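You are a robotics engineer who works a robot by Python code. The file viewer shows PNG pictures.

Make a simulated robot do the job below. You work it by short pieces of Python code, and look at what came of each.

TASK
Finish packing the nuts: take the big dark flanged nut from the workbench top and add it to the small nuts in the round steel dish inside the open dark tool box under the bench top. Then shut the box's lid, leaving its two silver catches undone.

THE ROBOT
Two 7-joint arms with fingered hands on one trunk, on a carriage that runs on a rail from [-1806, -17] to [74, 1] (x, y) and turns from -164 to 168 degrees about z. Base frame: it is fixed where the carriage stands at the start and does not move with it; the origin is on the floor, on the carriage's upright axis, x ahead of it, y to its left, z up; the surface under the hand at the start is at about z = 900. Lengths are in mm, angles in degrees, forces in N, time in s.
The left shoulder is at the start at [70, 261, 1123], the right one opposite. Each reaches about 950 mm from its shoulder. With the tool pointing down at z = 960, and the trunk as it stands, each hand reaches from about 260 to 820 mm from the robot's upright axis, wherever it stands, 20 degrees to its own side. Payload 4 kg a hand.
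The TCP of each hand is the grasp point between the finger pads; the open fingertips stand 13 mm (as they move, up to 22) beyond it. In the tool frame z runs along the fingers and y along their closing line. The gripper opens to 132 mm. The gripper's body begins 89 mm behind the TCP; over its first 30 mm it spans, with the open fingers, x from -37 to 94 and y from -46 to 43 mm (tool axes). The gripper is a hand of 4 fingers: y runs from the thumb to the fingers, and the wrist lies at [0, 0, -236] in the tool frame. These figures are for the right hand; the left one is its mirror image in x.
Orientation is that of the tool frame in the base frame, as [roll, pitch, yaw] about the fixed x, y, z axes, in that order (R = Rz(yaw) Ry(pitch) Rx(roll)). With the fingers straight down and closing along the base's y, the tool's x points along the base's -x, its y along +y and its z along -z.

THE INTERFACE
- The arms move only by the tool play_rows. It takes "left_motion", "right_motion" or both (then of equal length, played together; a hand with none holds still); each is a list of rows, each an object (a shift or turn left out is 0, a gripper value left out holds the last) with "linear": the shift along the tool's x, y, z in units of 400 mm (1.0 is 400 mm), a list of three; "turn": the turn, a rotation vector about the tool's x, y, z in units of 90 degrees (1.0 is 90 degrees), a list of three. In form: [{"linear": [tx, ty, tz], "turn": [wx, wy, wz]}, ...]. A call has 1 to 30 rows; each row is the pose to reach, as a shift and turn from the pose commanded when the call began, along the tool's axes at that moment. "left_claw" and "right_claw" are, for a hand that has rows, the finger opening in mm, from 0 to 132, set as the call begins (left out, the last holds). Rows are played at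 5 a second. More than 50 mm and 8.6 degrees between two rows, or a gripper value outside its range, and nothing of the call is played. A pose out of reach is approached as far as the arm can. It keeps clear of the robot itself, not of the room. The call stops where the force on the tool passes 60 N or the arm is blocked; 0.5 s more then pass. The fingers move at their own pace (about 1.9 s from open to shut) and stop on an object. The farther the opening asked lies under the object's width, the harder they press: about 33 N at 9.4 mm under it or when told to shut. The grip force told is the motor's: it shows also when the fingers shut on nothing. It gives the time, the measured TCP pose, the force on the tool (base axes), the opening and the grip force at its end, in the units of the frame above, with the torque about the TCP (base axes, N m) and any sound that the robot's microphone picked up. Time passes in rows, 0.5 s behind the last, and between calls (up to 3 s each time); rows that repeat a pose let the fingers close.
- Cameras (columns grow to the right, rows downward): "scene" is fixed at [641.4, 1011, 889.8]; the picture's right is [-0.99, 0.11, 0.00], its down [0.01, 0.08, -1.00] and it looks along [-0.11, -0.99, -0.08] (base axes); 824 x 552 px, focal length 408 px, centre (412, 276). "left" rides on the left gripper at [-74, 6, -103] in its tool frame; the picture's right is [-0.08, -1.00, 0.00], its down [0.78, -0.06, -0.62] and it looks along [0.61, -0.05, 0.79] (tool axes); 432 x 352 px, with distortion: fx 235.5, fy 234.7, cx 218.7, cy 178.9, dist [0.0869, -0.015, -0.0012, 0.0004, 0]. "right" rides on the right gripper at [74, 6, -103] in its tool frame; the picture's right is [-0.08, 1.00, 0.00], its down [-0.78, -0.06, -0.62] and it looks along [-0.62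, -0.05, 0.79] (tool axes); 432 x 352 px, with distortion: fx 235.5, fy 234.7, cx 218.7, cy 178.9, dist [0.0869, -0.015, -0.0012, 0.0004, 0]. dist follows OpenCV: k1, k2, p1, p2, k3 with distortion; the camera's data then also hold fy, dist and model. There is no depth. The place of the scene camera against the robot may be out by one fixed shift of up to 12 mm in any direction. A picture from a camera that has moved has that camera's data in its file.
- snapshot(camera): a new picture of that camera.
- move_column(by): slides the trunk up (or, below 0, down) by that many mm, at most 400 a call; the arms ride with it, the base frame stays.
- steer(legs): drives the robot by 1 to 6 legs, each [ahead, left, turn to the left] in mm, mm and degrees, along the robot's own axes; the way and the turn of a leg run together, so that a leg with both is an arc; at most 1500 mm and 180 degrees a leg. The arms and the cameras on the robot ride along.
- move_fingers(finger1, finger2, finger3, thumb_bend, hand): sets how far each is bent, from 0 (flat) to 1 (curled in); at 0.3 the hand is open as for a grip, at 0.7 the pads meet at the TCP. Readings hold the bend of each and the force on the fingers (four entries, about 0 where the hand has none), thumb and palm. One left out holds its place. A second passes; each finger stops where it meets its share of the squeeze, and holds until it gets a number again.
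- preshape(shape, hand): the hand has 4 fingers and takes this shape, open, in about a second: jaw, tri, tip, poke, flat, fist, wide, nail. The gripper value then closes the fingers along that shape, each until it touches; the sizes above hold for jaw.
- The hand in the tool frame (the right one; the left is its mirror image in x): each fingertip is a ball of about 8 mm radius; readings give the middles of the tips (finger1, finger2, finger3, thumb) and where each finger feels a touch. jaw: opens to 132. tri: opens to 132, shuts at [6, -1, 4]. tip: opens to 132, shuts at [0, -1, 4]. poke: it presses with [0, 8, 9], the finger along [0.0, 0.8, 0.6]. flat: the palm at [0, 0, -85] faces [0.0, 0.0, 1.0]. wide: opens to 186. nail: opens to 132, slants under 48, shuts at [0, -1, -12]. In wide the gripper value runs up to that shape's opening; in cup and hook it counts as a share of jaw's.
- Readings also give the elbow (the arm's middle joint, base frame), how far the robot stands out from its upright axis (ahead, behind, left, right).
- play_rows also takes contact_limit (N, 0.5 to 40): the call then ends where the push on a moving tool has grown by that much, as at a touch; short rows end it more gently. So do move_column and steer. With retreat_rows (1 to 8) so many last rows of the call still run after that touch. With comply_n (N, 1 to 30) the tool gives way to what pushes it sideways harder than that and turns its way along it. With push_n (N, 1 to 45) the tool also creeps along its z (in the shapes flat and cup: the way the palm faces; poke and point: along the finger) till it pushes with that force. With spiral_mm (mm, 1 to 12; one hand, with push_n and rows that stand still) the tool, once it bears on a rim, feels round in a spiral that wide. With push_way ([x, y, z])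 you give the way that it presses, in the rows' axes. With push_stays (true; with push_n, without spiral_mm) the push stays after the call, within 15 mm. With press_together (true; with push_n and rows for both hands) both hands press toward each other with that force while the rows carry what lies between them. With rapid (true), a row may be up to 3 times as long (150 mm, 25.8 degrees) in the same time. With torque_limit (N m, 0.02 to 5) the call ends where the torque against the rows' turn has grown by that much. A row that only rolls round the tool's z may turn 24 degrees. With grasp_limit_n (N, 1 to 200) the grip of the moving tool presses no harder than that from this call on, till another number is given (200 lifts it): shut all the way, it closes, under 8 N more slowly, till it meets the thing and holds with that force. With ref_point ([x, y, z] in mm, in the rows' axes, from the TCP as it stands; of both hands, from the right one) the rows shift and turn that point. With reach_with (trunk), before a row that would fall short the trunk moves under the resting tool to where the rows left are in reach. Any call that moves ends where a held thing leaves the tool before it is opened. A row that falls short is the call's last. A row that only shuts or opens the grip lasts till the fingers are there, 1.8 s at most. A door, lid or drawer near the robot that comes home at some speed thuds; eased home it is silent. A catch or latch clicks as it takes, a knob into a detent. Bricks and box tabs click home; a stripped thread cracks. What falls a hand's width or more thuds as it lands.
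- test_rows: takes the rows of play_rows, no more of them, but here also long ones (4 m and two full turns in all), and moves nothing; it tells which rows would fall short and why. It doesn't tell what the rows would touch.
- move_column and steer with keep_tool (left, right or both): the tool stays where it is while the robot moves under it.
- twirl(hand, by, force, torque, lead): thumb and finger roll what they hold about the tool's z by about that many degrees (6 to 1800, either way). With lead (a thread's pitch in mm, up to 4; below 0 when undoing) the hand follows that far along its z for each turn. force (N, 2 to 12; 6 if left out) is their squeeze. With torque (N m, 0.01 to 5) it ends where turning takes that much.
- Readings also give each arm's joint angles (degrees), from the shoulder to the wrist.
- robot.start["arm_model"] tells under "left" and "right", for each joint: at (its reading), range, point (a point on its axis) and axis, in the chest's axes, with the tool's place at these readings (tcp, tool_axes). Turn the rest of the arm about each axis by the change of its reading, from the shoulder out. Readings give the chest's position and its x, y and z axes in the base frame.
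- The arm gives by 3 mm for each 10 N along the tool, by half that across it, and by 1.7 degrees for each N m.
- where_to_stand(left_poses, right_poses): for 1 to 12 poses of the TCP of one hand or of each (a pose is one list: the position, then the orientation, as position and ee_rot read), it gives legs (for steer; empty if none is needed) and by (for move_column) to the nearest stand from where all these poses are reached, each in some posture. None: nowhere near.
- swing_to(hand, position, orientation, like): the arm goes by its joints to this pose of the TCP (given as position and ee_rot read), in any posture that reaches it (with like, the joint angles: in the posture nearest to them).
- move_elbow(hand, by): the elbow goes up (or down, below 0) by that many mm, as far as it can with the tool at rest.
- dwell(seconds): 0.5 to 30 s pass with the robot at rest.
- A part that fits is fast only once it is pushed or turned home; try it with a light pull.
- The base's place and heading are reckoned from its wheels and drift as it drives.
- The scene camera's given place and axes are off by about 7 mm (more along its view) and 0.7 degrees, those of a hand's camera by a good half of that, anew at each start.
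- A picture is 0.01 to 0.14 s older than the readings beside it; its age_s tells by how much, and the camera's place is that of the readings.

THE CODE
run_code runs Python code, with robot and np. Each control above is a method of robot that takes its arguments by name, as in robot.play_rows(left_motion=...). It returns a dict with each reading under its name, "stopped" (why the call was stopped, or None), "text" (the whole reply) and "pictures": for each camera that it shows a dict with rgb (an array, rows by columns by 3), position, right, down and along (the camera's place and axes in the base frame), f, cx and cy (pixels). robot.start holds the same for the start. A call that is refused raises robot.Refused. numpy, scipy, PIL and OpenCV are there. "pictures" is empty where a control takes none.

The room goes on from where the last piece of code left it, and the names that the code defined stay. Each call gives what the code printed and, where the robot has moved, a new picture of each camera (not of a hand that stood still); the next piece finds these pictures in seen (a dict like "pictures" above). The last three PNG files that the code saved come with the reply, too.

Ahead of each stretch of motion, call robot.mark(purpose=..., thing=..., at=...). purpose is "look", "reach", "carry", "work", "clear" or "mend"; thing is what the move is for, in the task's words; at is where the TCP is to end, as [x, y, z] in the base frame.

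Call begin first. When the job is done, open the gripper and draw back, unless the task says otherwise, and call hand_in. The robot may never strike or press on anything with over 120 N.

Request:
begin()

```text
The code runs in /workdir/runs/start0.
t: 0.0
left_position: [557.4, 342.2, 1186.1]
left_ee_rot: [-179.9, 0.0, -179.9]
left_force: [-0.4, 0.4, 0.3]
left_wrist_torque: [0.01, -0.01, 0.04]
left_grip_width: 131.8
left_grip_force: 0.2
left_shape: jaw
left_bend: [0.3, 0.3, 0.3, 0.3]
left_finger forces: [0.0, 0.0, 0.1, 0.0, 0.1, 0.0]
left_fingertips: [[-23.2, 74.2, 5.0], [-0.6, 73.8, 4.6], [22.8, 73.0, 4.5], [-0.2, -76.1, 4.1]]
left_joint angles: [122.7, 45.6, -94.8, 69.9, -74.1, 115.2, -63.0]
left_elbow: [308.5, 506.1, 1271.0]
right_position: [512.4, -225.6, 1190.9]
right_ee_rot: [179.9, 0.0, 180.0]
right_force: [-0.3, 0.1, 0.0]
right_wrist_torque: [0.03, 0.01, -0.01]
right_grip_width: 131.9
right_grip_force: 0.1
right_shape: jaw
right_bend: [0.3, 0.3, 0.3, 0.3]
right_finger forces: [0.0, 0.0, 0.1, 0.0, 0.1, 0.0]
right_fingertips: [[23.5, 74.3, 5.2], [0.1, 73.8, 5.1], [-22.5, 74.2, 5.2], [-0.1, -74.7, 3.7]]
right_joint angles: [119.3, 38.4, -85.6, 80.8, -69.4, 115.2, 138.1]
right_elbow: [342.7, -466.7, 1278.8]
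trunk travel left (down, up): [-600.0, 340.0]
robot x, y, heading: [-2.1, 3.2, 0.0]
stands out: [657.0, 2017.0, 574.0, 541.0]
chest position: [-0.0, 0.4, 1122.8]
chest axes: [[1.0, 0.0, 0.0], [0.0, 1.0, 0.0], [0.0, 0.0, 1.0]]
at 0 s; pictures: scene, right, left
```

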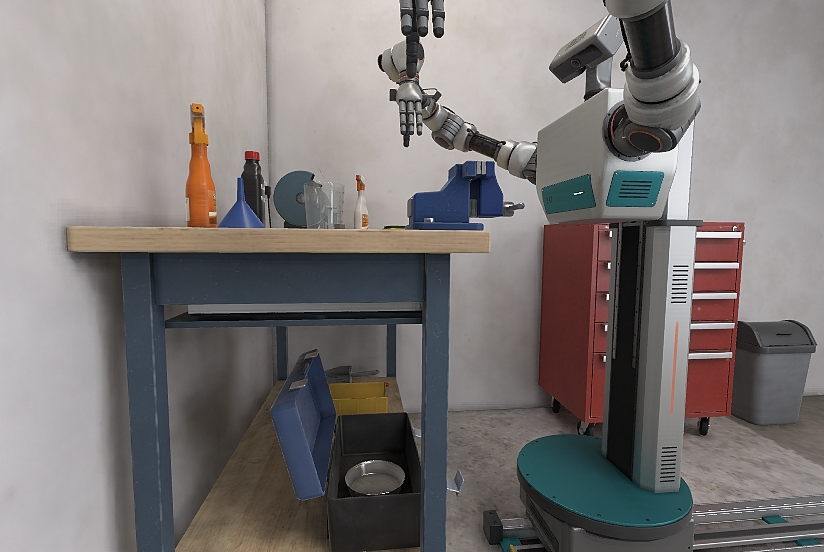

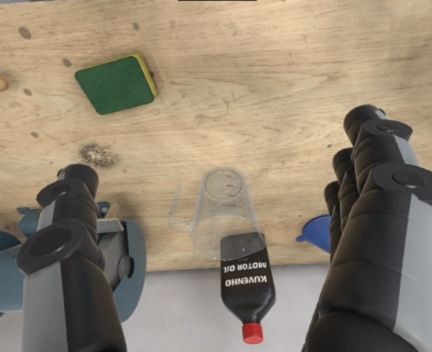

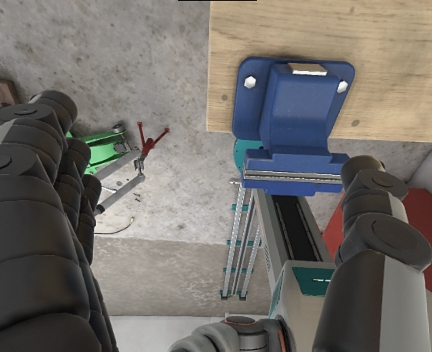

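```python
from PIL import Image
import json
S=robot.start
print(S.keys())
for k,p in S['pictures'].items():
    print(k,{a:(b if a!='rgb' else b.shape) for a,b in p.items()})
print(json.dumps(S['arm_model'],indent=0).replace('\n',' '))
im=Image.fromarray(S['pictures']['scene']['rgb'])
im.crop((240,320,500,552)).resize((1300,1160),Image.LANCZOS).save('a.png')
im.crop((170,130,540,260)).resize((1480,520),Image.LANCZOS).save('b.png')
Image.fromarray(S['pictures']['right']['rgb']).resize((1296,1056),Image.LANCZOS).save('c.png')
```

```text
dict_keys(['stopped', 'text', 't', 'left_position', 'left_ee_rot', 'left_force', 'left_wrist_torque', 'left_grip_width', 'left_grip_force', 'left_shape', 'left_bend', 'left_finger forces', 'left_fingertips', 'left_joint angles', 'left_elbow', 'right_position', 'right_ee_rot', 'right_force', 'right_wrist_torque', 'right_grip_width', 'right_grip_force', 'right_shape', 'right_bend', 'right_finger forces', 'right_fingertips', 'right_joint angles', 'right_elbow', 'trunk travel left (down, up)', 'robot x, y, heading', 'stands out', 'chest position', 'chest axes', 'pictures', 'arm_model'])
scene {'position': array([ 641.4, 1011. ,  889.8]), 'right': array([-0.9942,  0.1073,  0.    ]), 'down': array([ 0.0083,  0.0772, -0.997 ]), 'along': array([-0.107 , -0.9912, -0.0777]), 'f': 407.5, 'cx': 412.0, 'cy': 276.0, 'age_s': 0.083, 'rgb': (552, 824, 3)}
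right {'position': array([ 436.6, -218.6, 1294.5]), 'right': array([ 7.880e-02,  9.969e-01, -4.000e-04]), 'down': array([ 0.7842, -0.0618,  0.6174]), 'along': array([ 0.6155, -0.049 , -0.7867]), 'f': 235.5, 'cx': 218.7, 'cy': 178.9, 'fy': 234.7, 'dist': array([ 0.0869, -0.015 , -0.0012,  0.0004,  0.    ]), 'model': 'radial', 'age_s': 0.101, 'rgb': (352, 432, 3)}
left {'position': array([ 631.8,  347.3, 1289.3]), 'right': array([ 0.0773, -0.997 ,  0.    ]), 'down': array([-0.785 , -0.0607,  0.6166]), 'along': array([-0.6147, -0.0477, -0.7873]), 'f': 235.5, 'cx': 218.7, 'cy': 178.9, 'fy': 234.7, 'dist': array([ 0.0869, -0.015 , -0.0012,  0.0004,  0.    ]), 'model': 'radial', 'age_s': 0.09, 'rgb': (352, 432, 3)}
{ "left": { "at": [ 122.72, 45.61, -94.79, 69.94, -74.12, 115.16, -63.02 ], "range": [ [ -66.0, 170.0 ], [ -23.0, 147.0 ], [ -147.0, 147.0 ], [ 2.0, 144.0 ], [ -164.0, 164.0 ], [ -115.0, 115.0 ], [ -172.0, 172.0 ] ], "point": [ [ 70.0, 187.9, 0.0 ], [ 70.0, 261.0, 0.0 ], [ 135.8, 340.9, 42.3 ], [ 309.5, 505.4, 150.8 ], [ 405.2, 490.6, 203.5 ], [ 557.2, 340.8, 299.0 ], [ 557.2, 340.8, 244.0 ] ], "axis": [ [ 0.0, -1.0, 0.0 ], [ -0.5405, 0.0, 0.8413 ], [ -0.5886, -0.7145, -0.3781 ], [ 0.4884, 0.0584, -0.8706 ], [ -0.807, 0.4097, -0.4253 ], [ 0.4528, 0.8916, -0.0004 ], [ 0.0001, 0.0004, 1.0 ] ], "slides": [ false, false, false, false, false, false, false ], "tcp": [ 557.2, 340.7, 62.7 ], "tool_axes": [ [ -1.0, -0.0009, 0.0001 ], [ -0.0009, 1.0, -0.0004 ], [ -0.0001, -0.0004, -1.0 ] ] }, "right": { "at": [ 119.28, 38.37, -85.63, 80.77, -69.35, 115.16, 138.07 ], "range": [ [ -66.0, 170.0 ], [ -23.0, 147.0 ], [ -147.0, 147.0 ], [ 2.0, 144.0 ], [ -164.0, 164.0 ], [ -115.0, 115.0 ], [ -172.0, 172.0 ] ], "point": [ [ 70.0, -188.0, 0.0 ], [ 70.0, -261.1, 0.0 ], [ 146.5, -330.4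, 42.8 ], [ 340.6, -467.8, 154.4 ], [ 423.2, -419.9, 209.4 ], [ 511.2, -225.5, 305.1 ], [ 511.3, -225.5, 250.1 ] ], "axis": [ [ 0.0, -1.0, 0.0 ], [ 0.489, 0.0, -0.8723 ], [ 0.6839, -0.6207, 0.3834 ], [ -0.5288, -0.0598, 0.8466 ], [ 0.6057, 0.6721, 0.4258 ], [ -0.7428, 0.6695, -0.0002 ], [ 0.0006, 0.0004, -1.0 ] ], "slides": [ false, false, false, false, false, false, false ], "tcp": [ 511.4, -225.4, 68.7 ], "tool_axes": [ [ -1.0, 0.0017, -0.0006 ], [ 0.0017, 1.0, 0.0004 ], [ 0.0006, 0.0004, -1.0 ] ] } }
at 0 s; pictures: a.png, b.png, c.png
```

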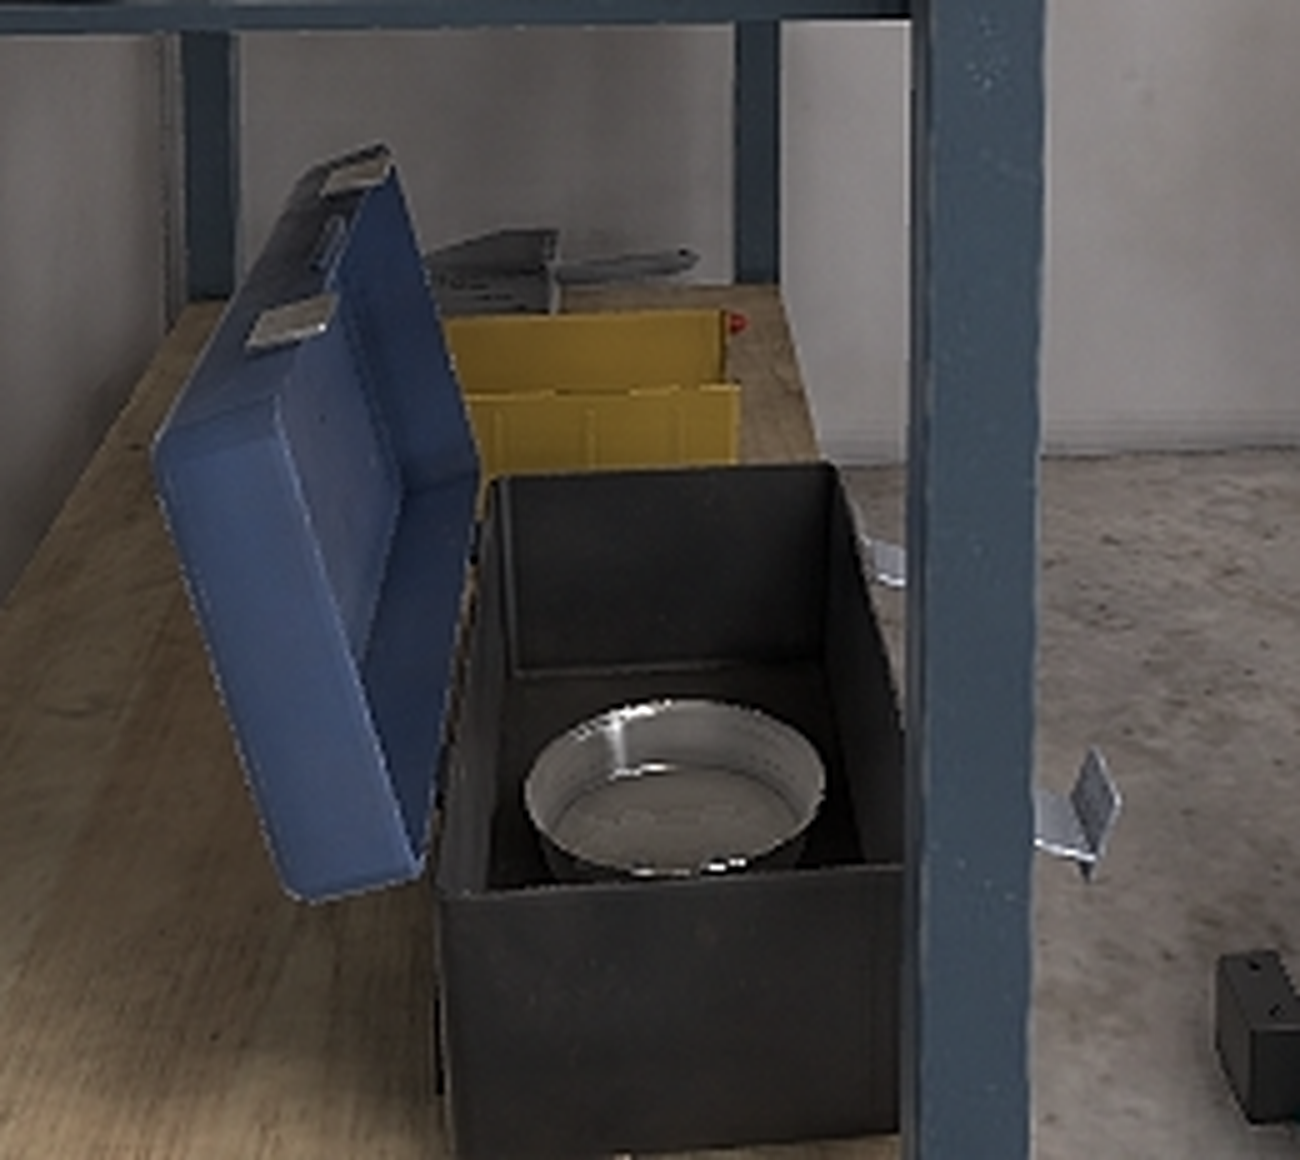

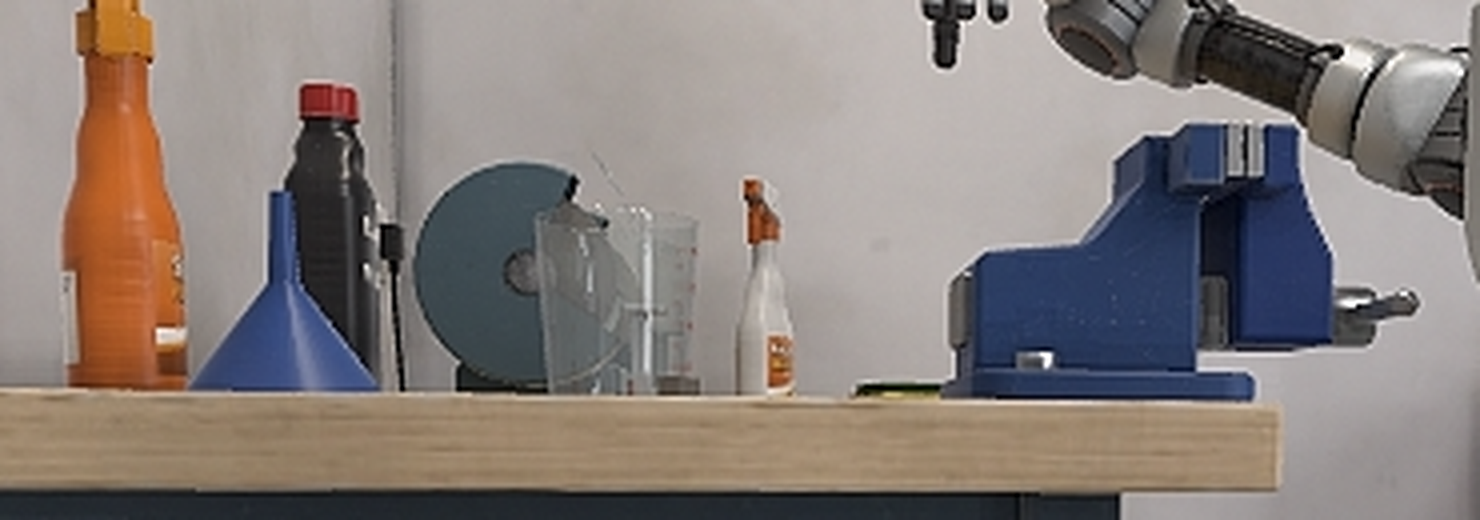

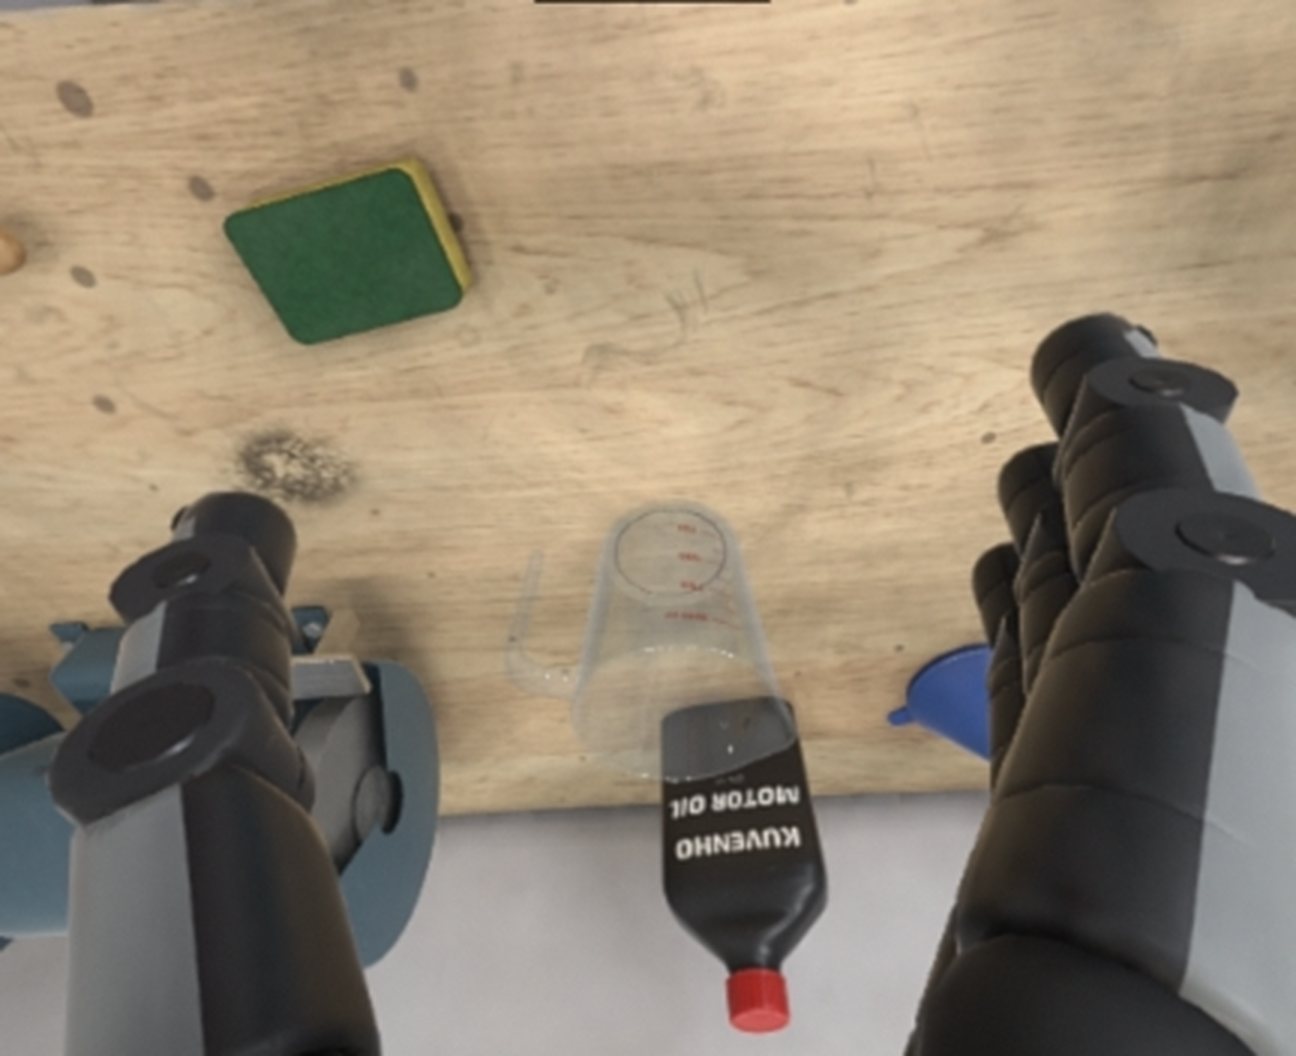

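```python
import cv2
from scipy.spatial.transform import Rotation as Rot
def Kd(p):
    K=np.array([[p['f'],0,p['cx']],[0,p.get('fy',p['f']),p['cy']],[0,0,1.]])
    return K,np.array(p.get('dist',np.zeros(5)),float)
def Rc(p): return np.array([p['right'],p['down'],p['along']],float)
def ray(p,u,v):
    K,d=Kd(p)
    x=cv2.undistortPoints(np.array([[[u,v]]],float),K,d)[0,0]
    r=Rc(p).T@np.array([x[0],x[1],1.]); return r/np.linalg.norm(r)
def hit(p,u,v,val,ax=2):
    r=ray(p,u,v); o=np.array(p['position'],float); return o+r*(val-o[ax])/r[ax]
def proj(p,P):
    P=np.atleast_2d(np.array(P,float)); K,d=Kd(p)
    c=(P-np.array(p['position']))@Rc(p).T
    x=c[:,0]/c[:,2]; y=c[:,1]/c[:,2]; r2=x*x+y*y
    k=1+d[0]*r2+d[1]*r2*r2
    xd=x*k+2*d[2]*x*y+d[3]*(r2+2*x*x); yd=y*k+d[2]*(r2+2*y*y)+2*d[3]*x*y
    uv=np.stack([K[0,0]*xd+K[0,2],K[1,1]*yd+K[1,2]],1)
    uv[(c[:,2]<=0)|(r2>3)]=-1e4
    return uv
def tri(obs):
    A=np.zeros((3,3));b=np.zeros(3)
    for p,u,v in obs:
        r=ray(p,u,v);M=np.eye(3)-np.outer(r,r);A+=M;b+=M@np.array(p['position'])
    X=np.linalg.solve(A,b)
    return X,[np.round(proj(p,X)[0]-[u,v],1) for p,u,v in obs]
def ortho(p,z,xr,yr,s=1.0):
    xs=np.arange(xr[1],xr[0],-s); ys=np.arange(yr[1],yr[0],-s)
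    X,Y=np.meshgrid(xs,ys,indexing='ij')
    uv=proj(p,np.stack([X.ravel(),Y.ravel(),np.full(X.size,z)],1)).astype(np.float32)
    return cv2.remap(p['rgb'],uv[:,0].reshape(X.shape),uv[:,1].reshape(X.shape),cv2.INTER_CUBIC)
def zoom(p,box,k,name,gam=1.0):
    a=p['rgb'] if isinstance(p,dict) else p
    a=(255*(a/255.)**gam).astype(np.uint8)
    Image.fromarray(a).crop(box).resize((int((box[2]-box[0])*k),int((box[3]-box[1])*k)),Image.BICUBIC).save(name)
P0=S['pictures']
o1=ortho(P0['right'],900,(350,1200),(-800,600));o2=ortho(P0['left'],900,(350,1200),(-800,600))
Image.fromarray(np.maximum(o1,o2)).save('a.png')
zoom(P0['left'],(0,0,432,352),3,'b.png')
zoom(P0['right'],(60,30,180,130),8,'c.png')
sc=P0['scene']
for n,(u,v) in dict(tl=(67,227),tr=(490,232),br=(490,252)).items(): print(n,hit(sc,u,v,390,1))
print(hit(P0['left'],207,131,900),hit(P0['left'],209,2,900),hit(P0['left'],400,141,900))
```

```text
tl [1058.90905759  390.          913.8044479 ]
tr [452.24690308 390.         908.7989313 ]
br [451.77139322 390.         877.71315758]
[435.9818424 353.2615312 900.       ] [615.69787697 358.57555436 900.        ] [438.93614835   6.42968959 900.        ]
at 0 s; pictures: a.png, b.png, c.png
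```

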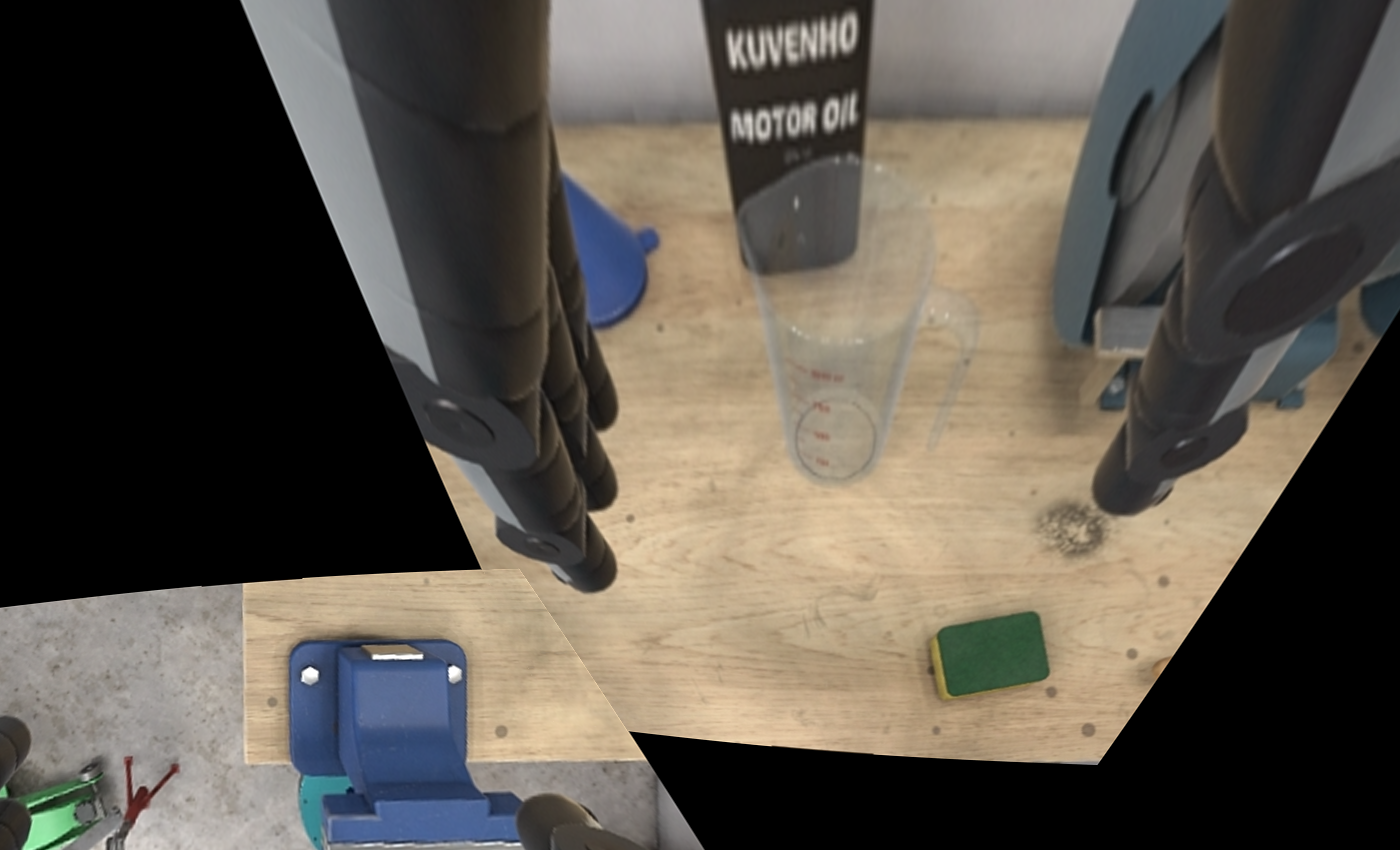

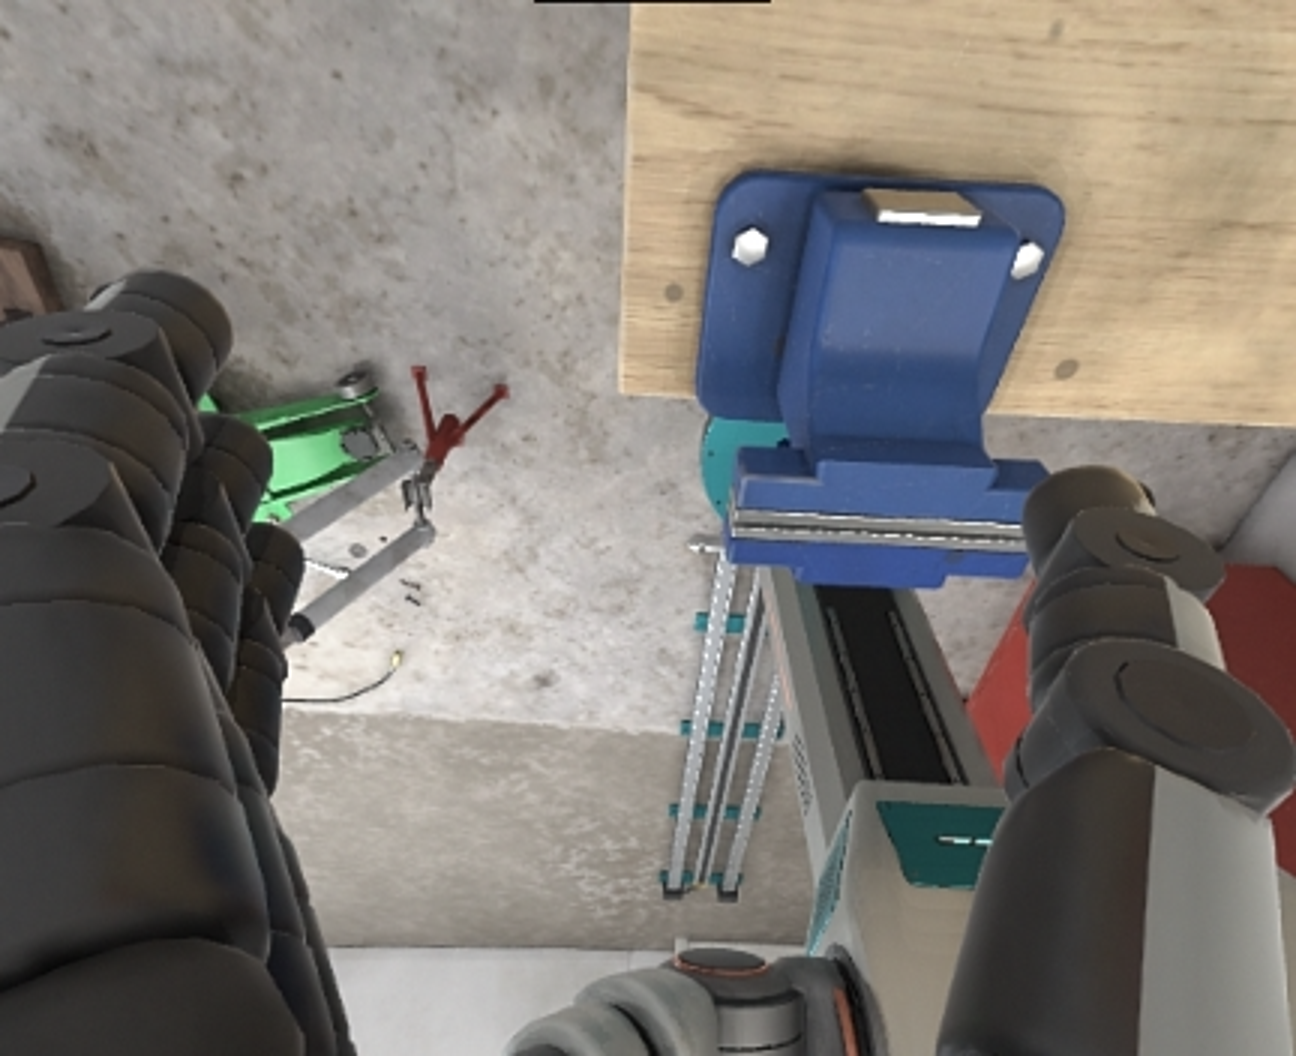

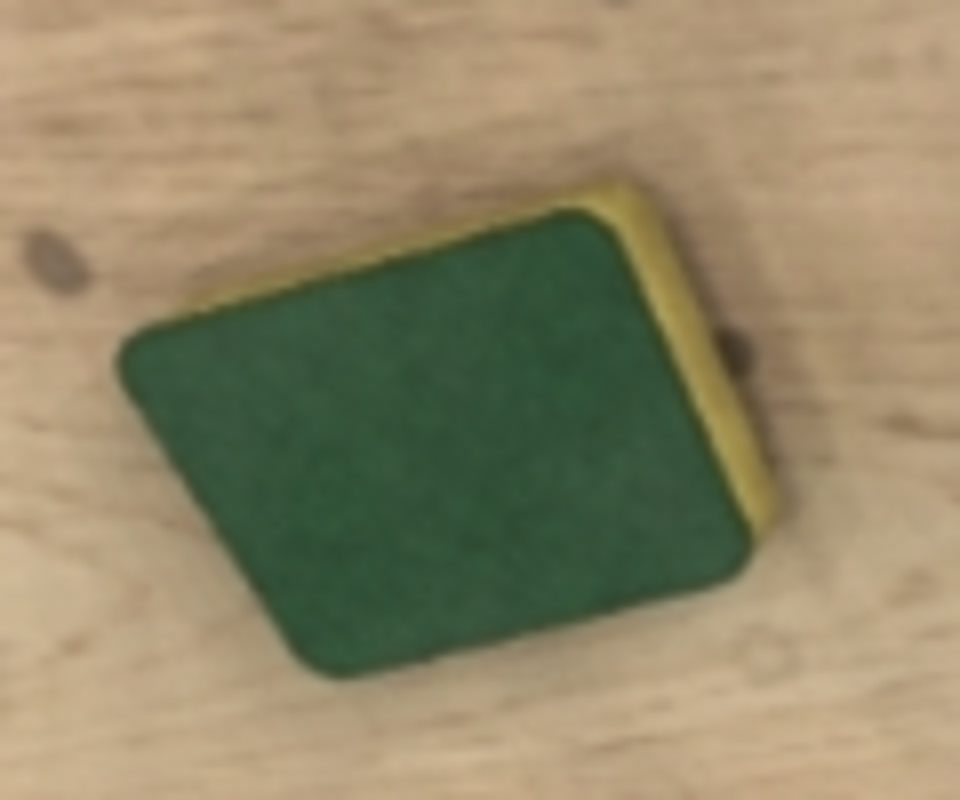

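```python
def avg(cam,n=6):
    ps=[robot.snapshot(camera=cam) for _ in range(n)]
    ps=[p['pictures'][cam] for p in ps]
    q=dict(ps[-1]); q['rgb']=np.mean([p['rgb'] for p in ps],0).astype(np.uint8); return q
sc=avg('scene',6)
zoom(sc,(160,170,340,245),8,'a.png',0.8)
zoom(sc,(320,170,500,245),8,'b.png',0.8)
zoom(sc,(130,240,480,420),4,'c.png',0.6)
```

```text
at 0 s; pictures: a.png, b.png, c.png
```

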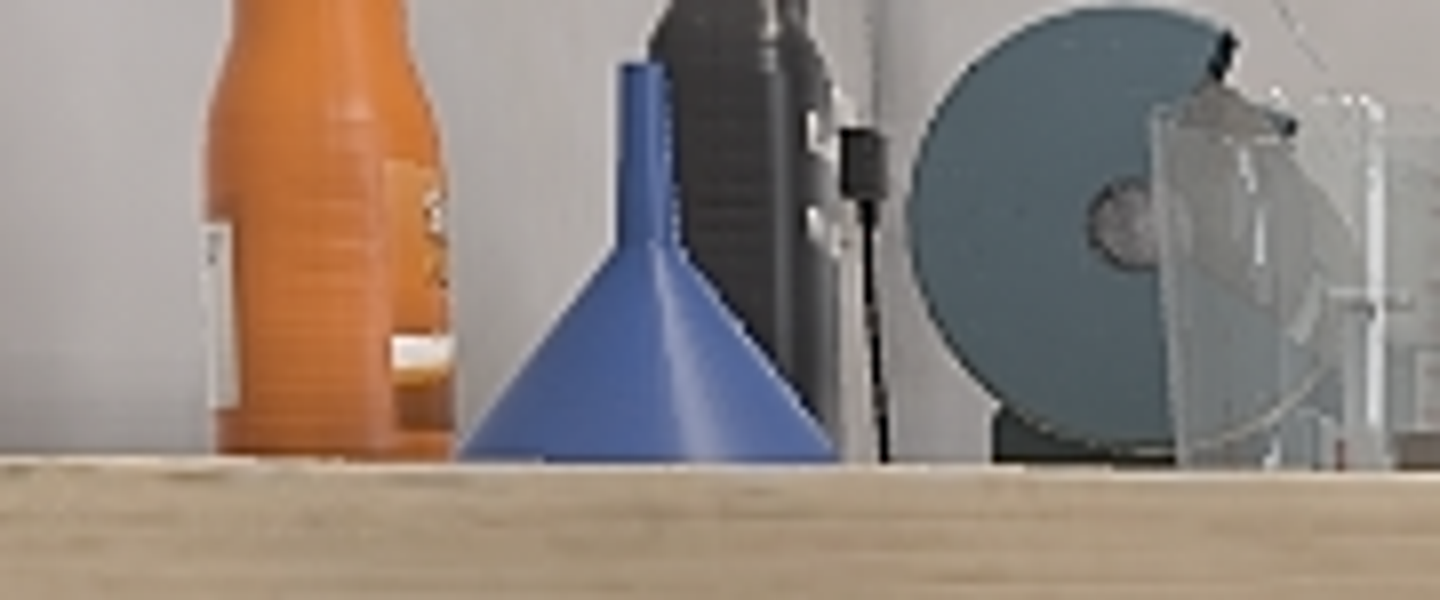

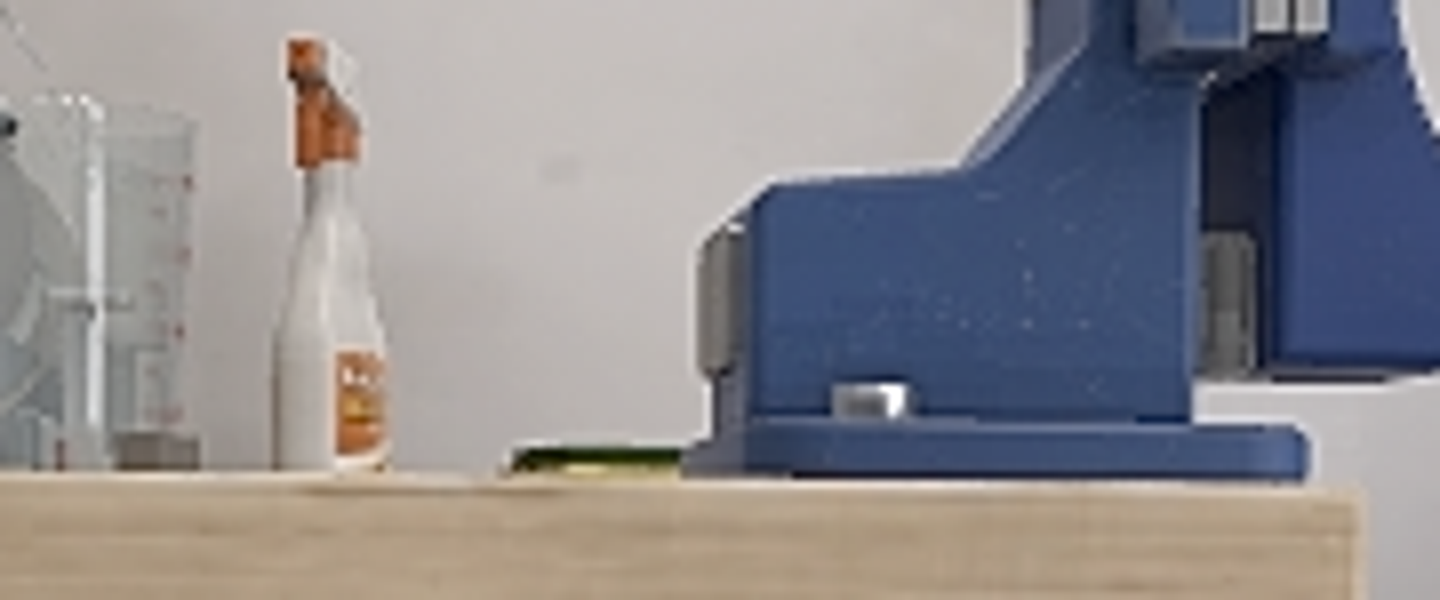

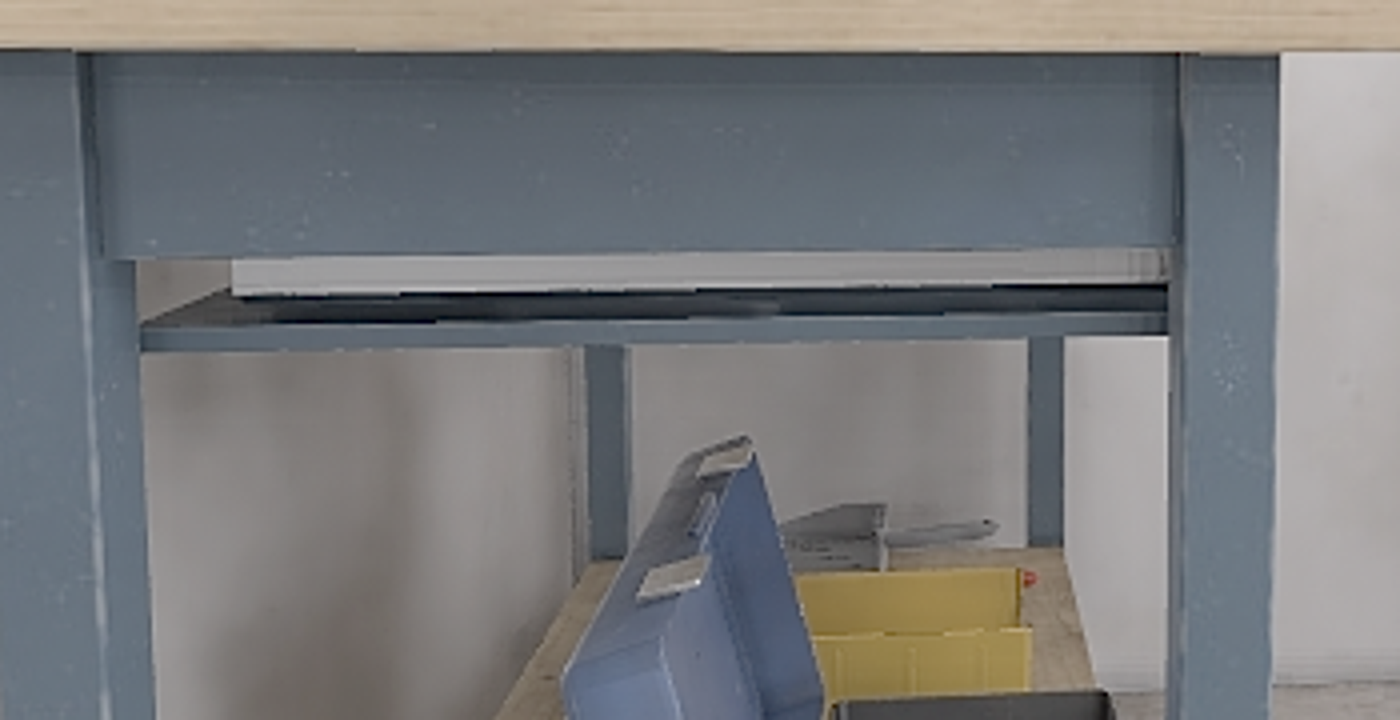

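```python
np.set_printoptions(precision=1,suppress=True)
for n,(u,v) in dict(tl=(67,227),tr=(490,232),br=(490,252)).items(): print(n,hit(sc,u,v,355,1))
for yy in (300,320,335):
    print(yy,[hit(sc,u,v,yy,1) for u,v in [(425.5,260),(449.5,260),(122,260),(149,260),(424,302),(424,500),(446.5,500)]])
# far legs
for xx in (480,490,500):
    print(xx,hit(sc,395.8,376.5,xx,0),hit(sc,395.8,326,xx,0))
for xx in (1000,1010,1020):
    print(xx,hit(sc,276.5,380,xx,0), hit(sc,166,321.5,xx,0),hit(sc,166,328,xx,0),hit(sc,176,550,xx,0),hit(sc,240,441,xx,0))
zoom(sc,(260,340,480,552),6,'a.png',0.6)
```

```text
tl [1082.4  355.   915.2]
tr [441.6 355.  909.9]
br [441.1 355.  877. ]
300 [array([540.7, 300. , 862.1]), array([497.8, 300. , 862. ]), array([1040. ,  300. ,  864.2]), array([998.6, 300. , 864. ]), array([543.2, 300. , 787.6]), array([542.4, 300. , 419.3]), array([500.2, 300. , 416.3])]
320 [array([543.6, 320. , 862.9]), array([501.8, 320. , 862.7]), array([1028.8,  320. ,  864.9]), array([988.6, 320. , 864.7]), array([546. , 320. , 790.5]), array([545.1, 320. , 432.5]), array([504.2, 320. , 429.7])]
335 [array([545.7, 335. , 863.5]), array([504.9, 335. , 863.3]), array([1020.4,  335. ,  865.5]), array([981. , 335. , 865.3]), array([548.1, 335. , 792.6]), array([547.2, 335. , 442.5]), array([507.2, 335. , 439.6])]
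480 [  480.  -1397.6    91.6] [  480.  -1383.6   404. ]
490 [  490.  -1248.4   141. ] [  490.  -1235.2   434.1]
500 [  500.  -1099.2   190.5] [  500.  -1086.9   464.2]
1000 [1000.  -589.2  362.1] [1000.   250.9  752.6] [1000.   252.   741.1] [1000.   254.   324.3] [1000.  -129.8  343.5]
1010 [1010.  -633.8  347.4] [1010.   229.7  748.8] [1010.   230.8  737. ] [1010.   232.8  308.5] [1010.  -161.6  328.3]
1020 [1020.  -678.4  332.6] [1020.   208.5  745. ] [1020.   209.6  732.8] [1020.   211.7  292.7] [1020.  -193.4  313. ]
at 0 s; pictures: a.png
```

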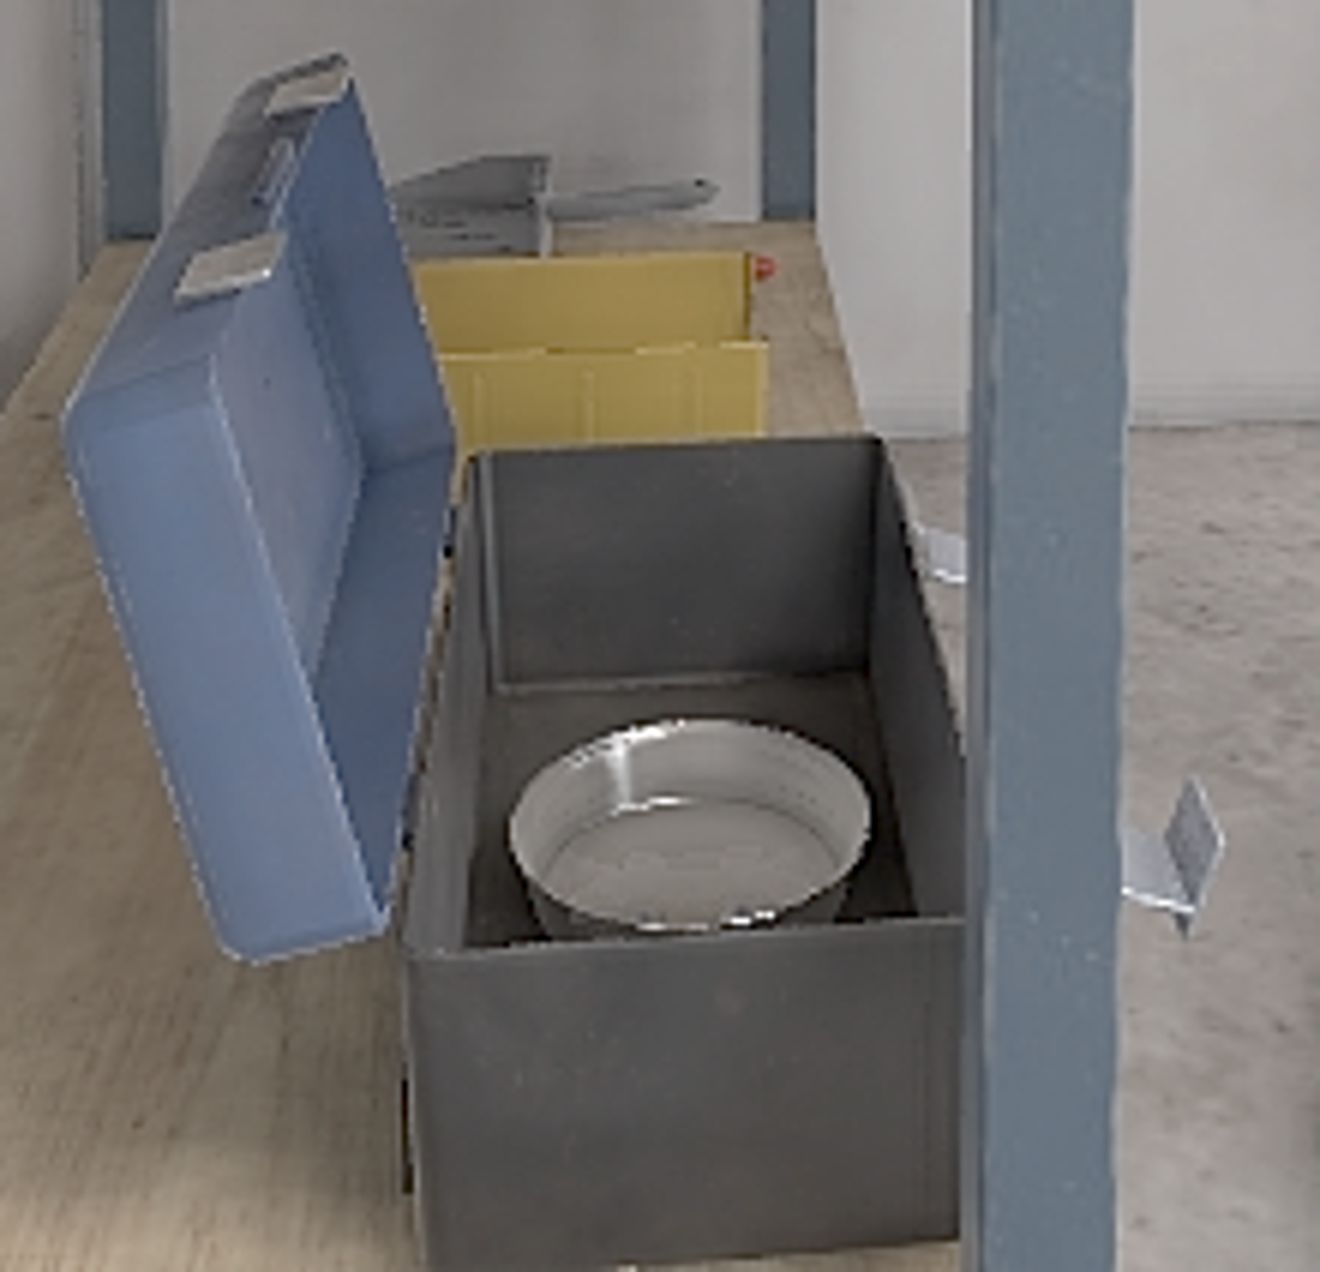

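```python
from scipy.spatial.transform import Slerp
from scipy.interpolate import CubicSpline, PchipInterpolator
last=dict(S)
def upd(r):
    global last
    last={**last,**{k:v for k,v in r.items() if k!='pictures'}}; return r
def E(rpy): return Rot.from_euler('xyz',rpy,degrees=True)
def pose(h): return np.array(last[h+'_position'],float),E(last[h+'_ee_rot'])
def mkrows(h,poses,start=None):
    p0,R0=start or pose(h)
    return [dict(linear=(R0.inv().apply(np.array(p)-p0)/400).tolist(),turn=((R0.inv()*R).as_rotvec(degrees=True)/90).tolist()) for p,R in poses]
def path(way,vmax=42,wmax=7.5,n=None,ease=0.25):
    # way: list of (p,R) including the start; smooth, eased sampling
    P=np.array([w[0] for w in way],float); Rs=Rot.concatenate([w[1] for w in way])
    d=[max(np.linalg.norm(P[i+1]-P[i])/vmax,np.degrees((Rs[i].inv()*Rs[i+1]).magnitude())/wmax,1e-3) for i in range(len(P)-1)]
    s=np.r_[0,np.cumsum(d)]
    f=PchipInterpolator(s,P); sl=Slerp(s,Rs)
    N=n or max(2,int(np.ceil(s[-1]/(1-ease))))
    t=np.linspace(0,1,2001); v=np.minimum(1,np.minimum(t,1-t)/max(ease,1e-6)+0.02); c=np.cumsum(v); c=(c-c[0])/(c[-1]-c[0])
    u=np.interp(np.arange(1,N+1)/N,t,c)*s[-1]
    return [(f(x),sl(min(x,s[-1]))) for x in u]
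def show(r,h='right'):
    print('stopped:',r['stopped'],'t',r.get('t'))
    for k in r:
        if k.startswith(h+'_') or k in('trunk travel left (down, up)','robot x, y, heading','chest position','sound','sounds'): print(' ',k,r[k])
def go(h,poses,claw=None,**kw):
    a={h+'_motion':mkrows(h,poses)}
    if claw is not None: a[h+'_claw']=claw
    r=upd(robot.play_rows(**a,**kw)); return r
def test(h,poses):
    return robot.test_rows(**{h+'_motion':mkrows(h,poses)})['text']
tgt=(np.array([490,-500,1170.]),E([180,0,172]))
ps=path([pose('right'),tgt])
print(len(ps),test('right',ps))
robot.mark(purpose='look',thing='big dark flanged nut',at=tgt[0].tolist())
r=go('right',ps); print(r['text'])
```

```text
9 every row is in reach
right fingertips at the last pose, as now bent (base frame): [[476.0, -423.0, 1166.0], [499.0, -426.0, 1166.0], [522.0, -430.0, 1166.0], [478.0, -574.0, 1167.0]]
t: 2.3
left_position: [557.4, 342.3, 1186.1]
left_ee_rot: [-179.9, 0.0, -179.9]
left_force: [-0.4, 0.0, 0.1]
left_wrist_torque: [-0.01, -0.01, 0.02]
left_grip_width: 131.8
left_grip_force: 0.1
left_shape: jaw
left_bend: [0.3, 0.3, 0.3, 0.3]
left_finger forces: [0.0, 0.1, 0.1, 0.1, 0.0, 0.0]
left_fingertips: [[-23.2, 74.2, 5.0], [-0.6, 73.8, 4.6], [22.8, 73.0, 4.5], [-0.2, -76.1, 4.1]]
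left_joint angles: [122.7, 45.7, -94.8, 70.0, -74.1, 115.1, -63.0]
left_elbow: [311.0, 506.6, 1271.3]
right_position: [488.2, -498.6, 1170.1]
right_ee_rot: [-179.9, -0.2, 172.2]
right_force: [-0.5, 0.1, 0.0]
right_wrist_torque: [0.01, 0.01, 0.01]
right_grip_width: 131.9
right_grip_force: 0.0
right_shape: jaw
right_bend: [0.3, 0.3, 0.3, 0.3]
right_finger forces: [0.0, 0.0, 0.0, 0.1, 0.1, 0.1]
right_fingertips: [[23.5, 74.3, 5.2], [0.1, 73.8, 5.1], [-22.5, 74.2, 5.2], [-0.1, -74.7, 3.7]]
right_joint angles: [140.3, 63.7, -115.8, 74.9, -74.7, 115.0, 107.4]
right_elbow: [199.9, -582.1, 1262.5]
right joints allow a turn about the tool's z of: [60.0, -280.0]
trunk travel left (down, up): [-600.0, 340.0]
robot x, y, heading: [-2.1, 3.2, 0.0]
stands out: [657.0, 2017.0, 575.0, 655.0]
chest position: [1.1, -0.4, 1123.4]
chest axes: [[1.0, 0.0, 0.0], [0.0, 1.0, -0.0001], [0.0, 0.0001, 1.0]]
at 2 s; pictures: scene, right
```

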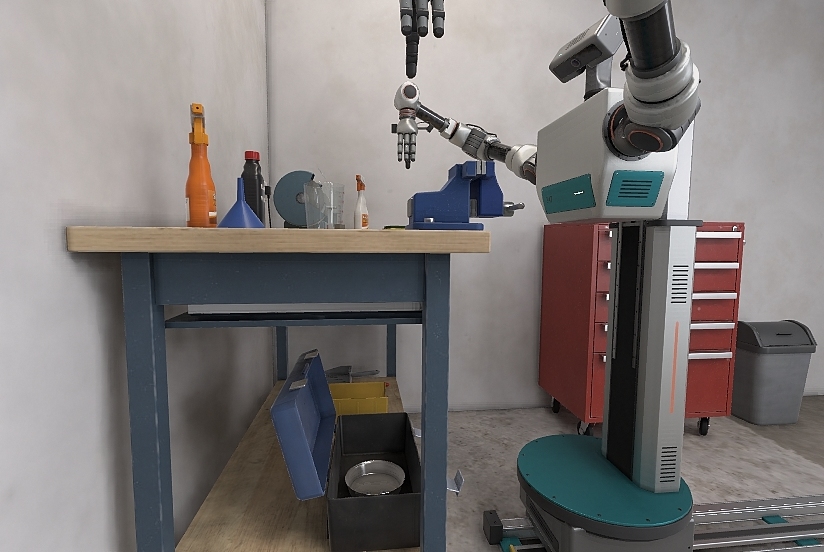

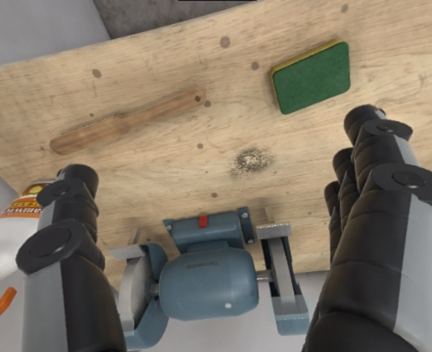

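```python
R1=avg('right',4)
zoom(R1,(0,0,432,352),3,'a.png')
o=ortho(R1,900,(350,1200),(-1100,300))
Image.fromarray(o).save('b.png')
```

```text
at 2 s; pictures: a.png, b.png
```

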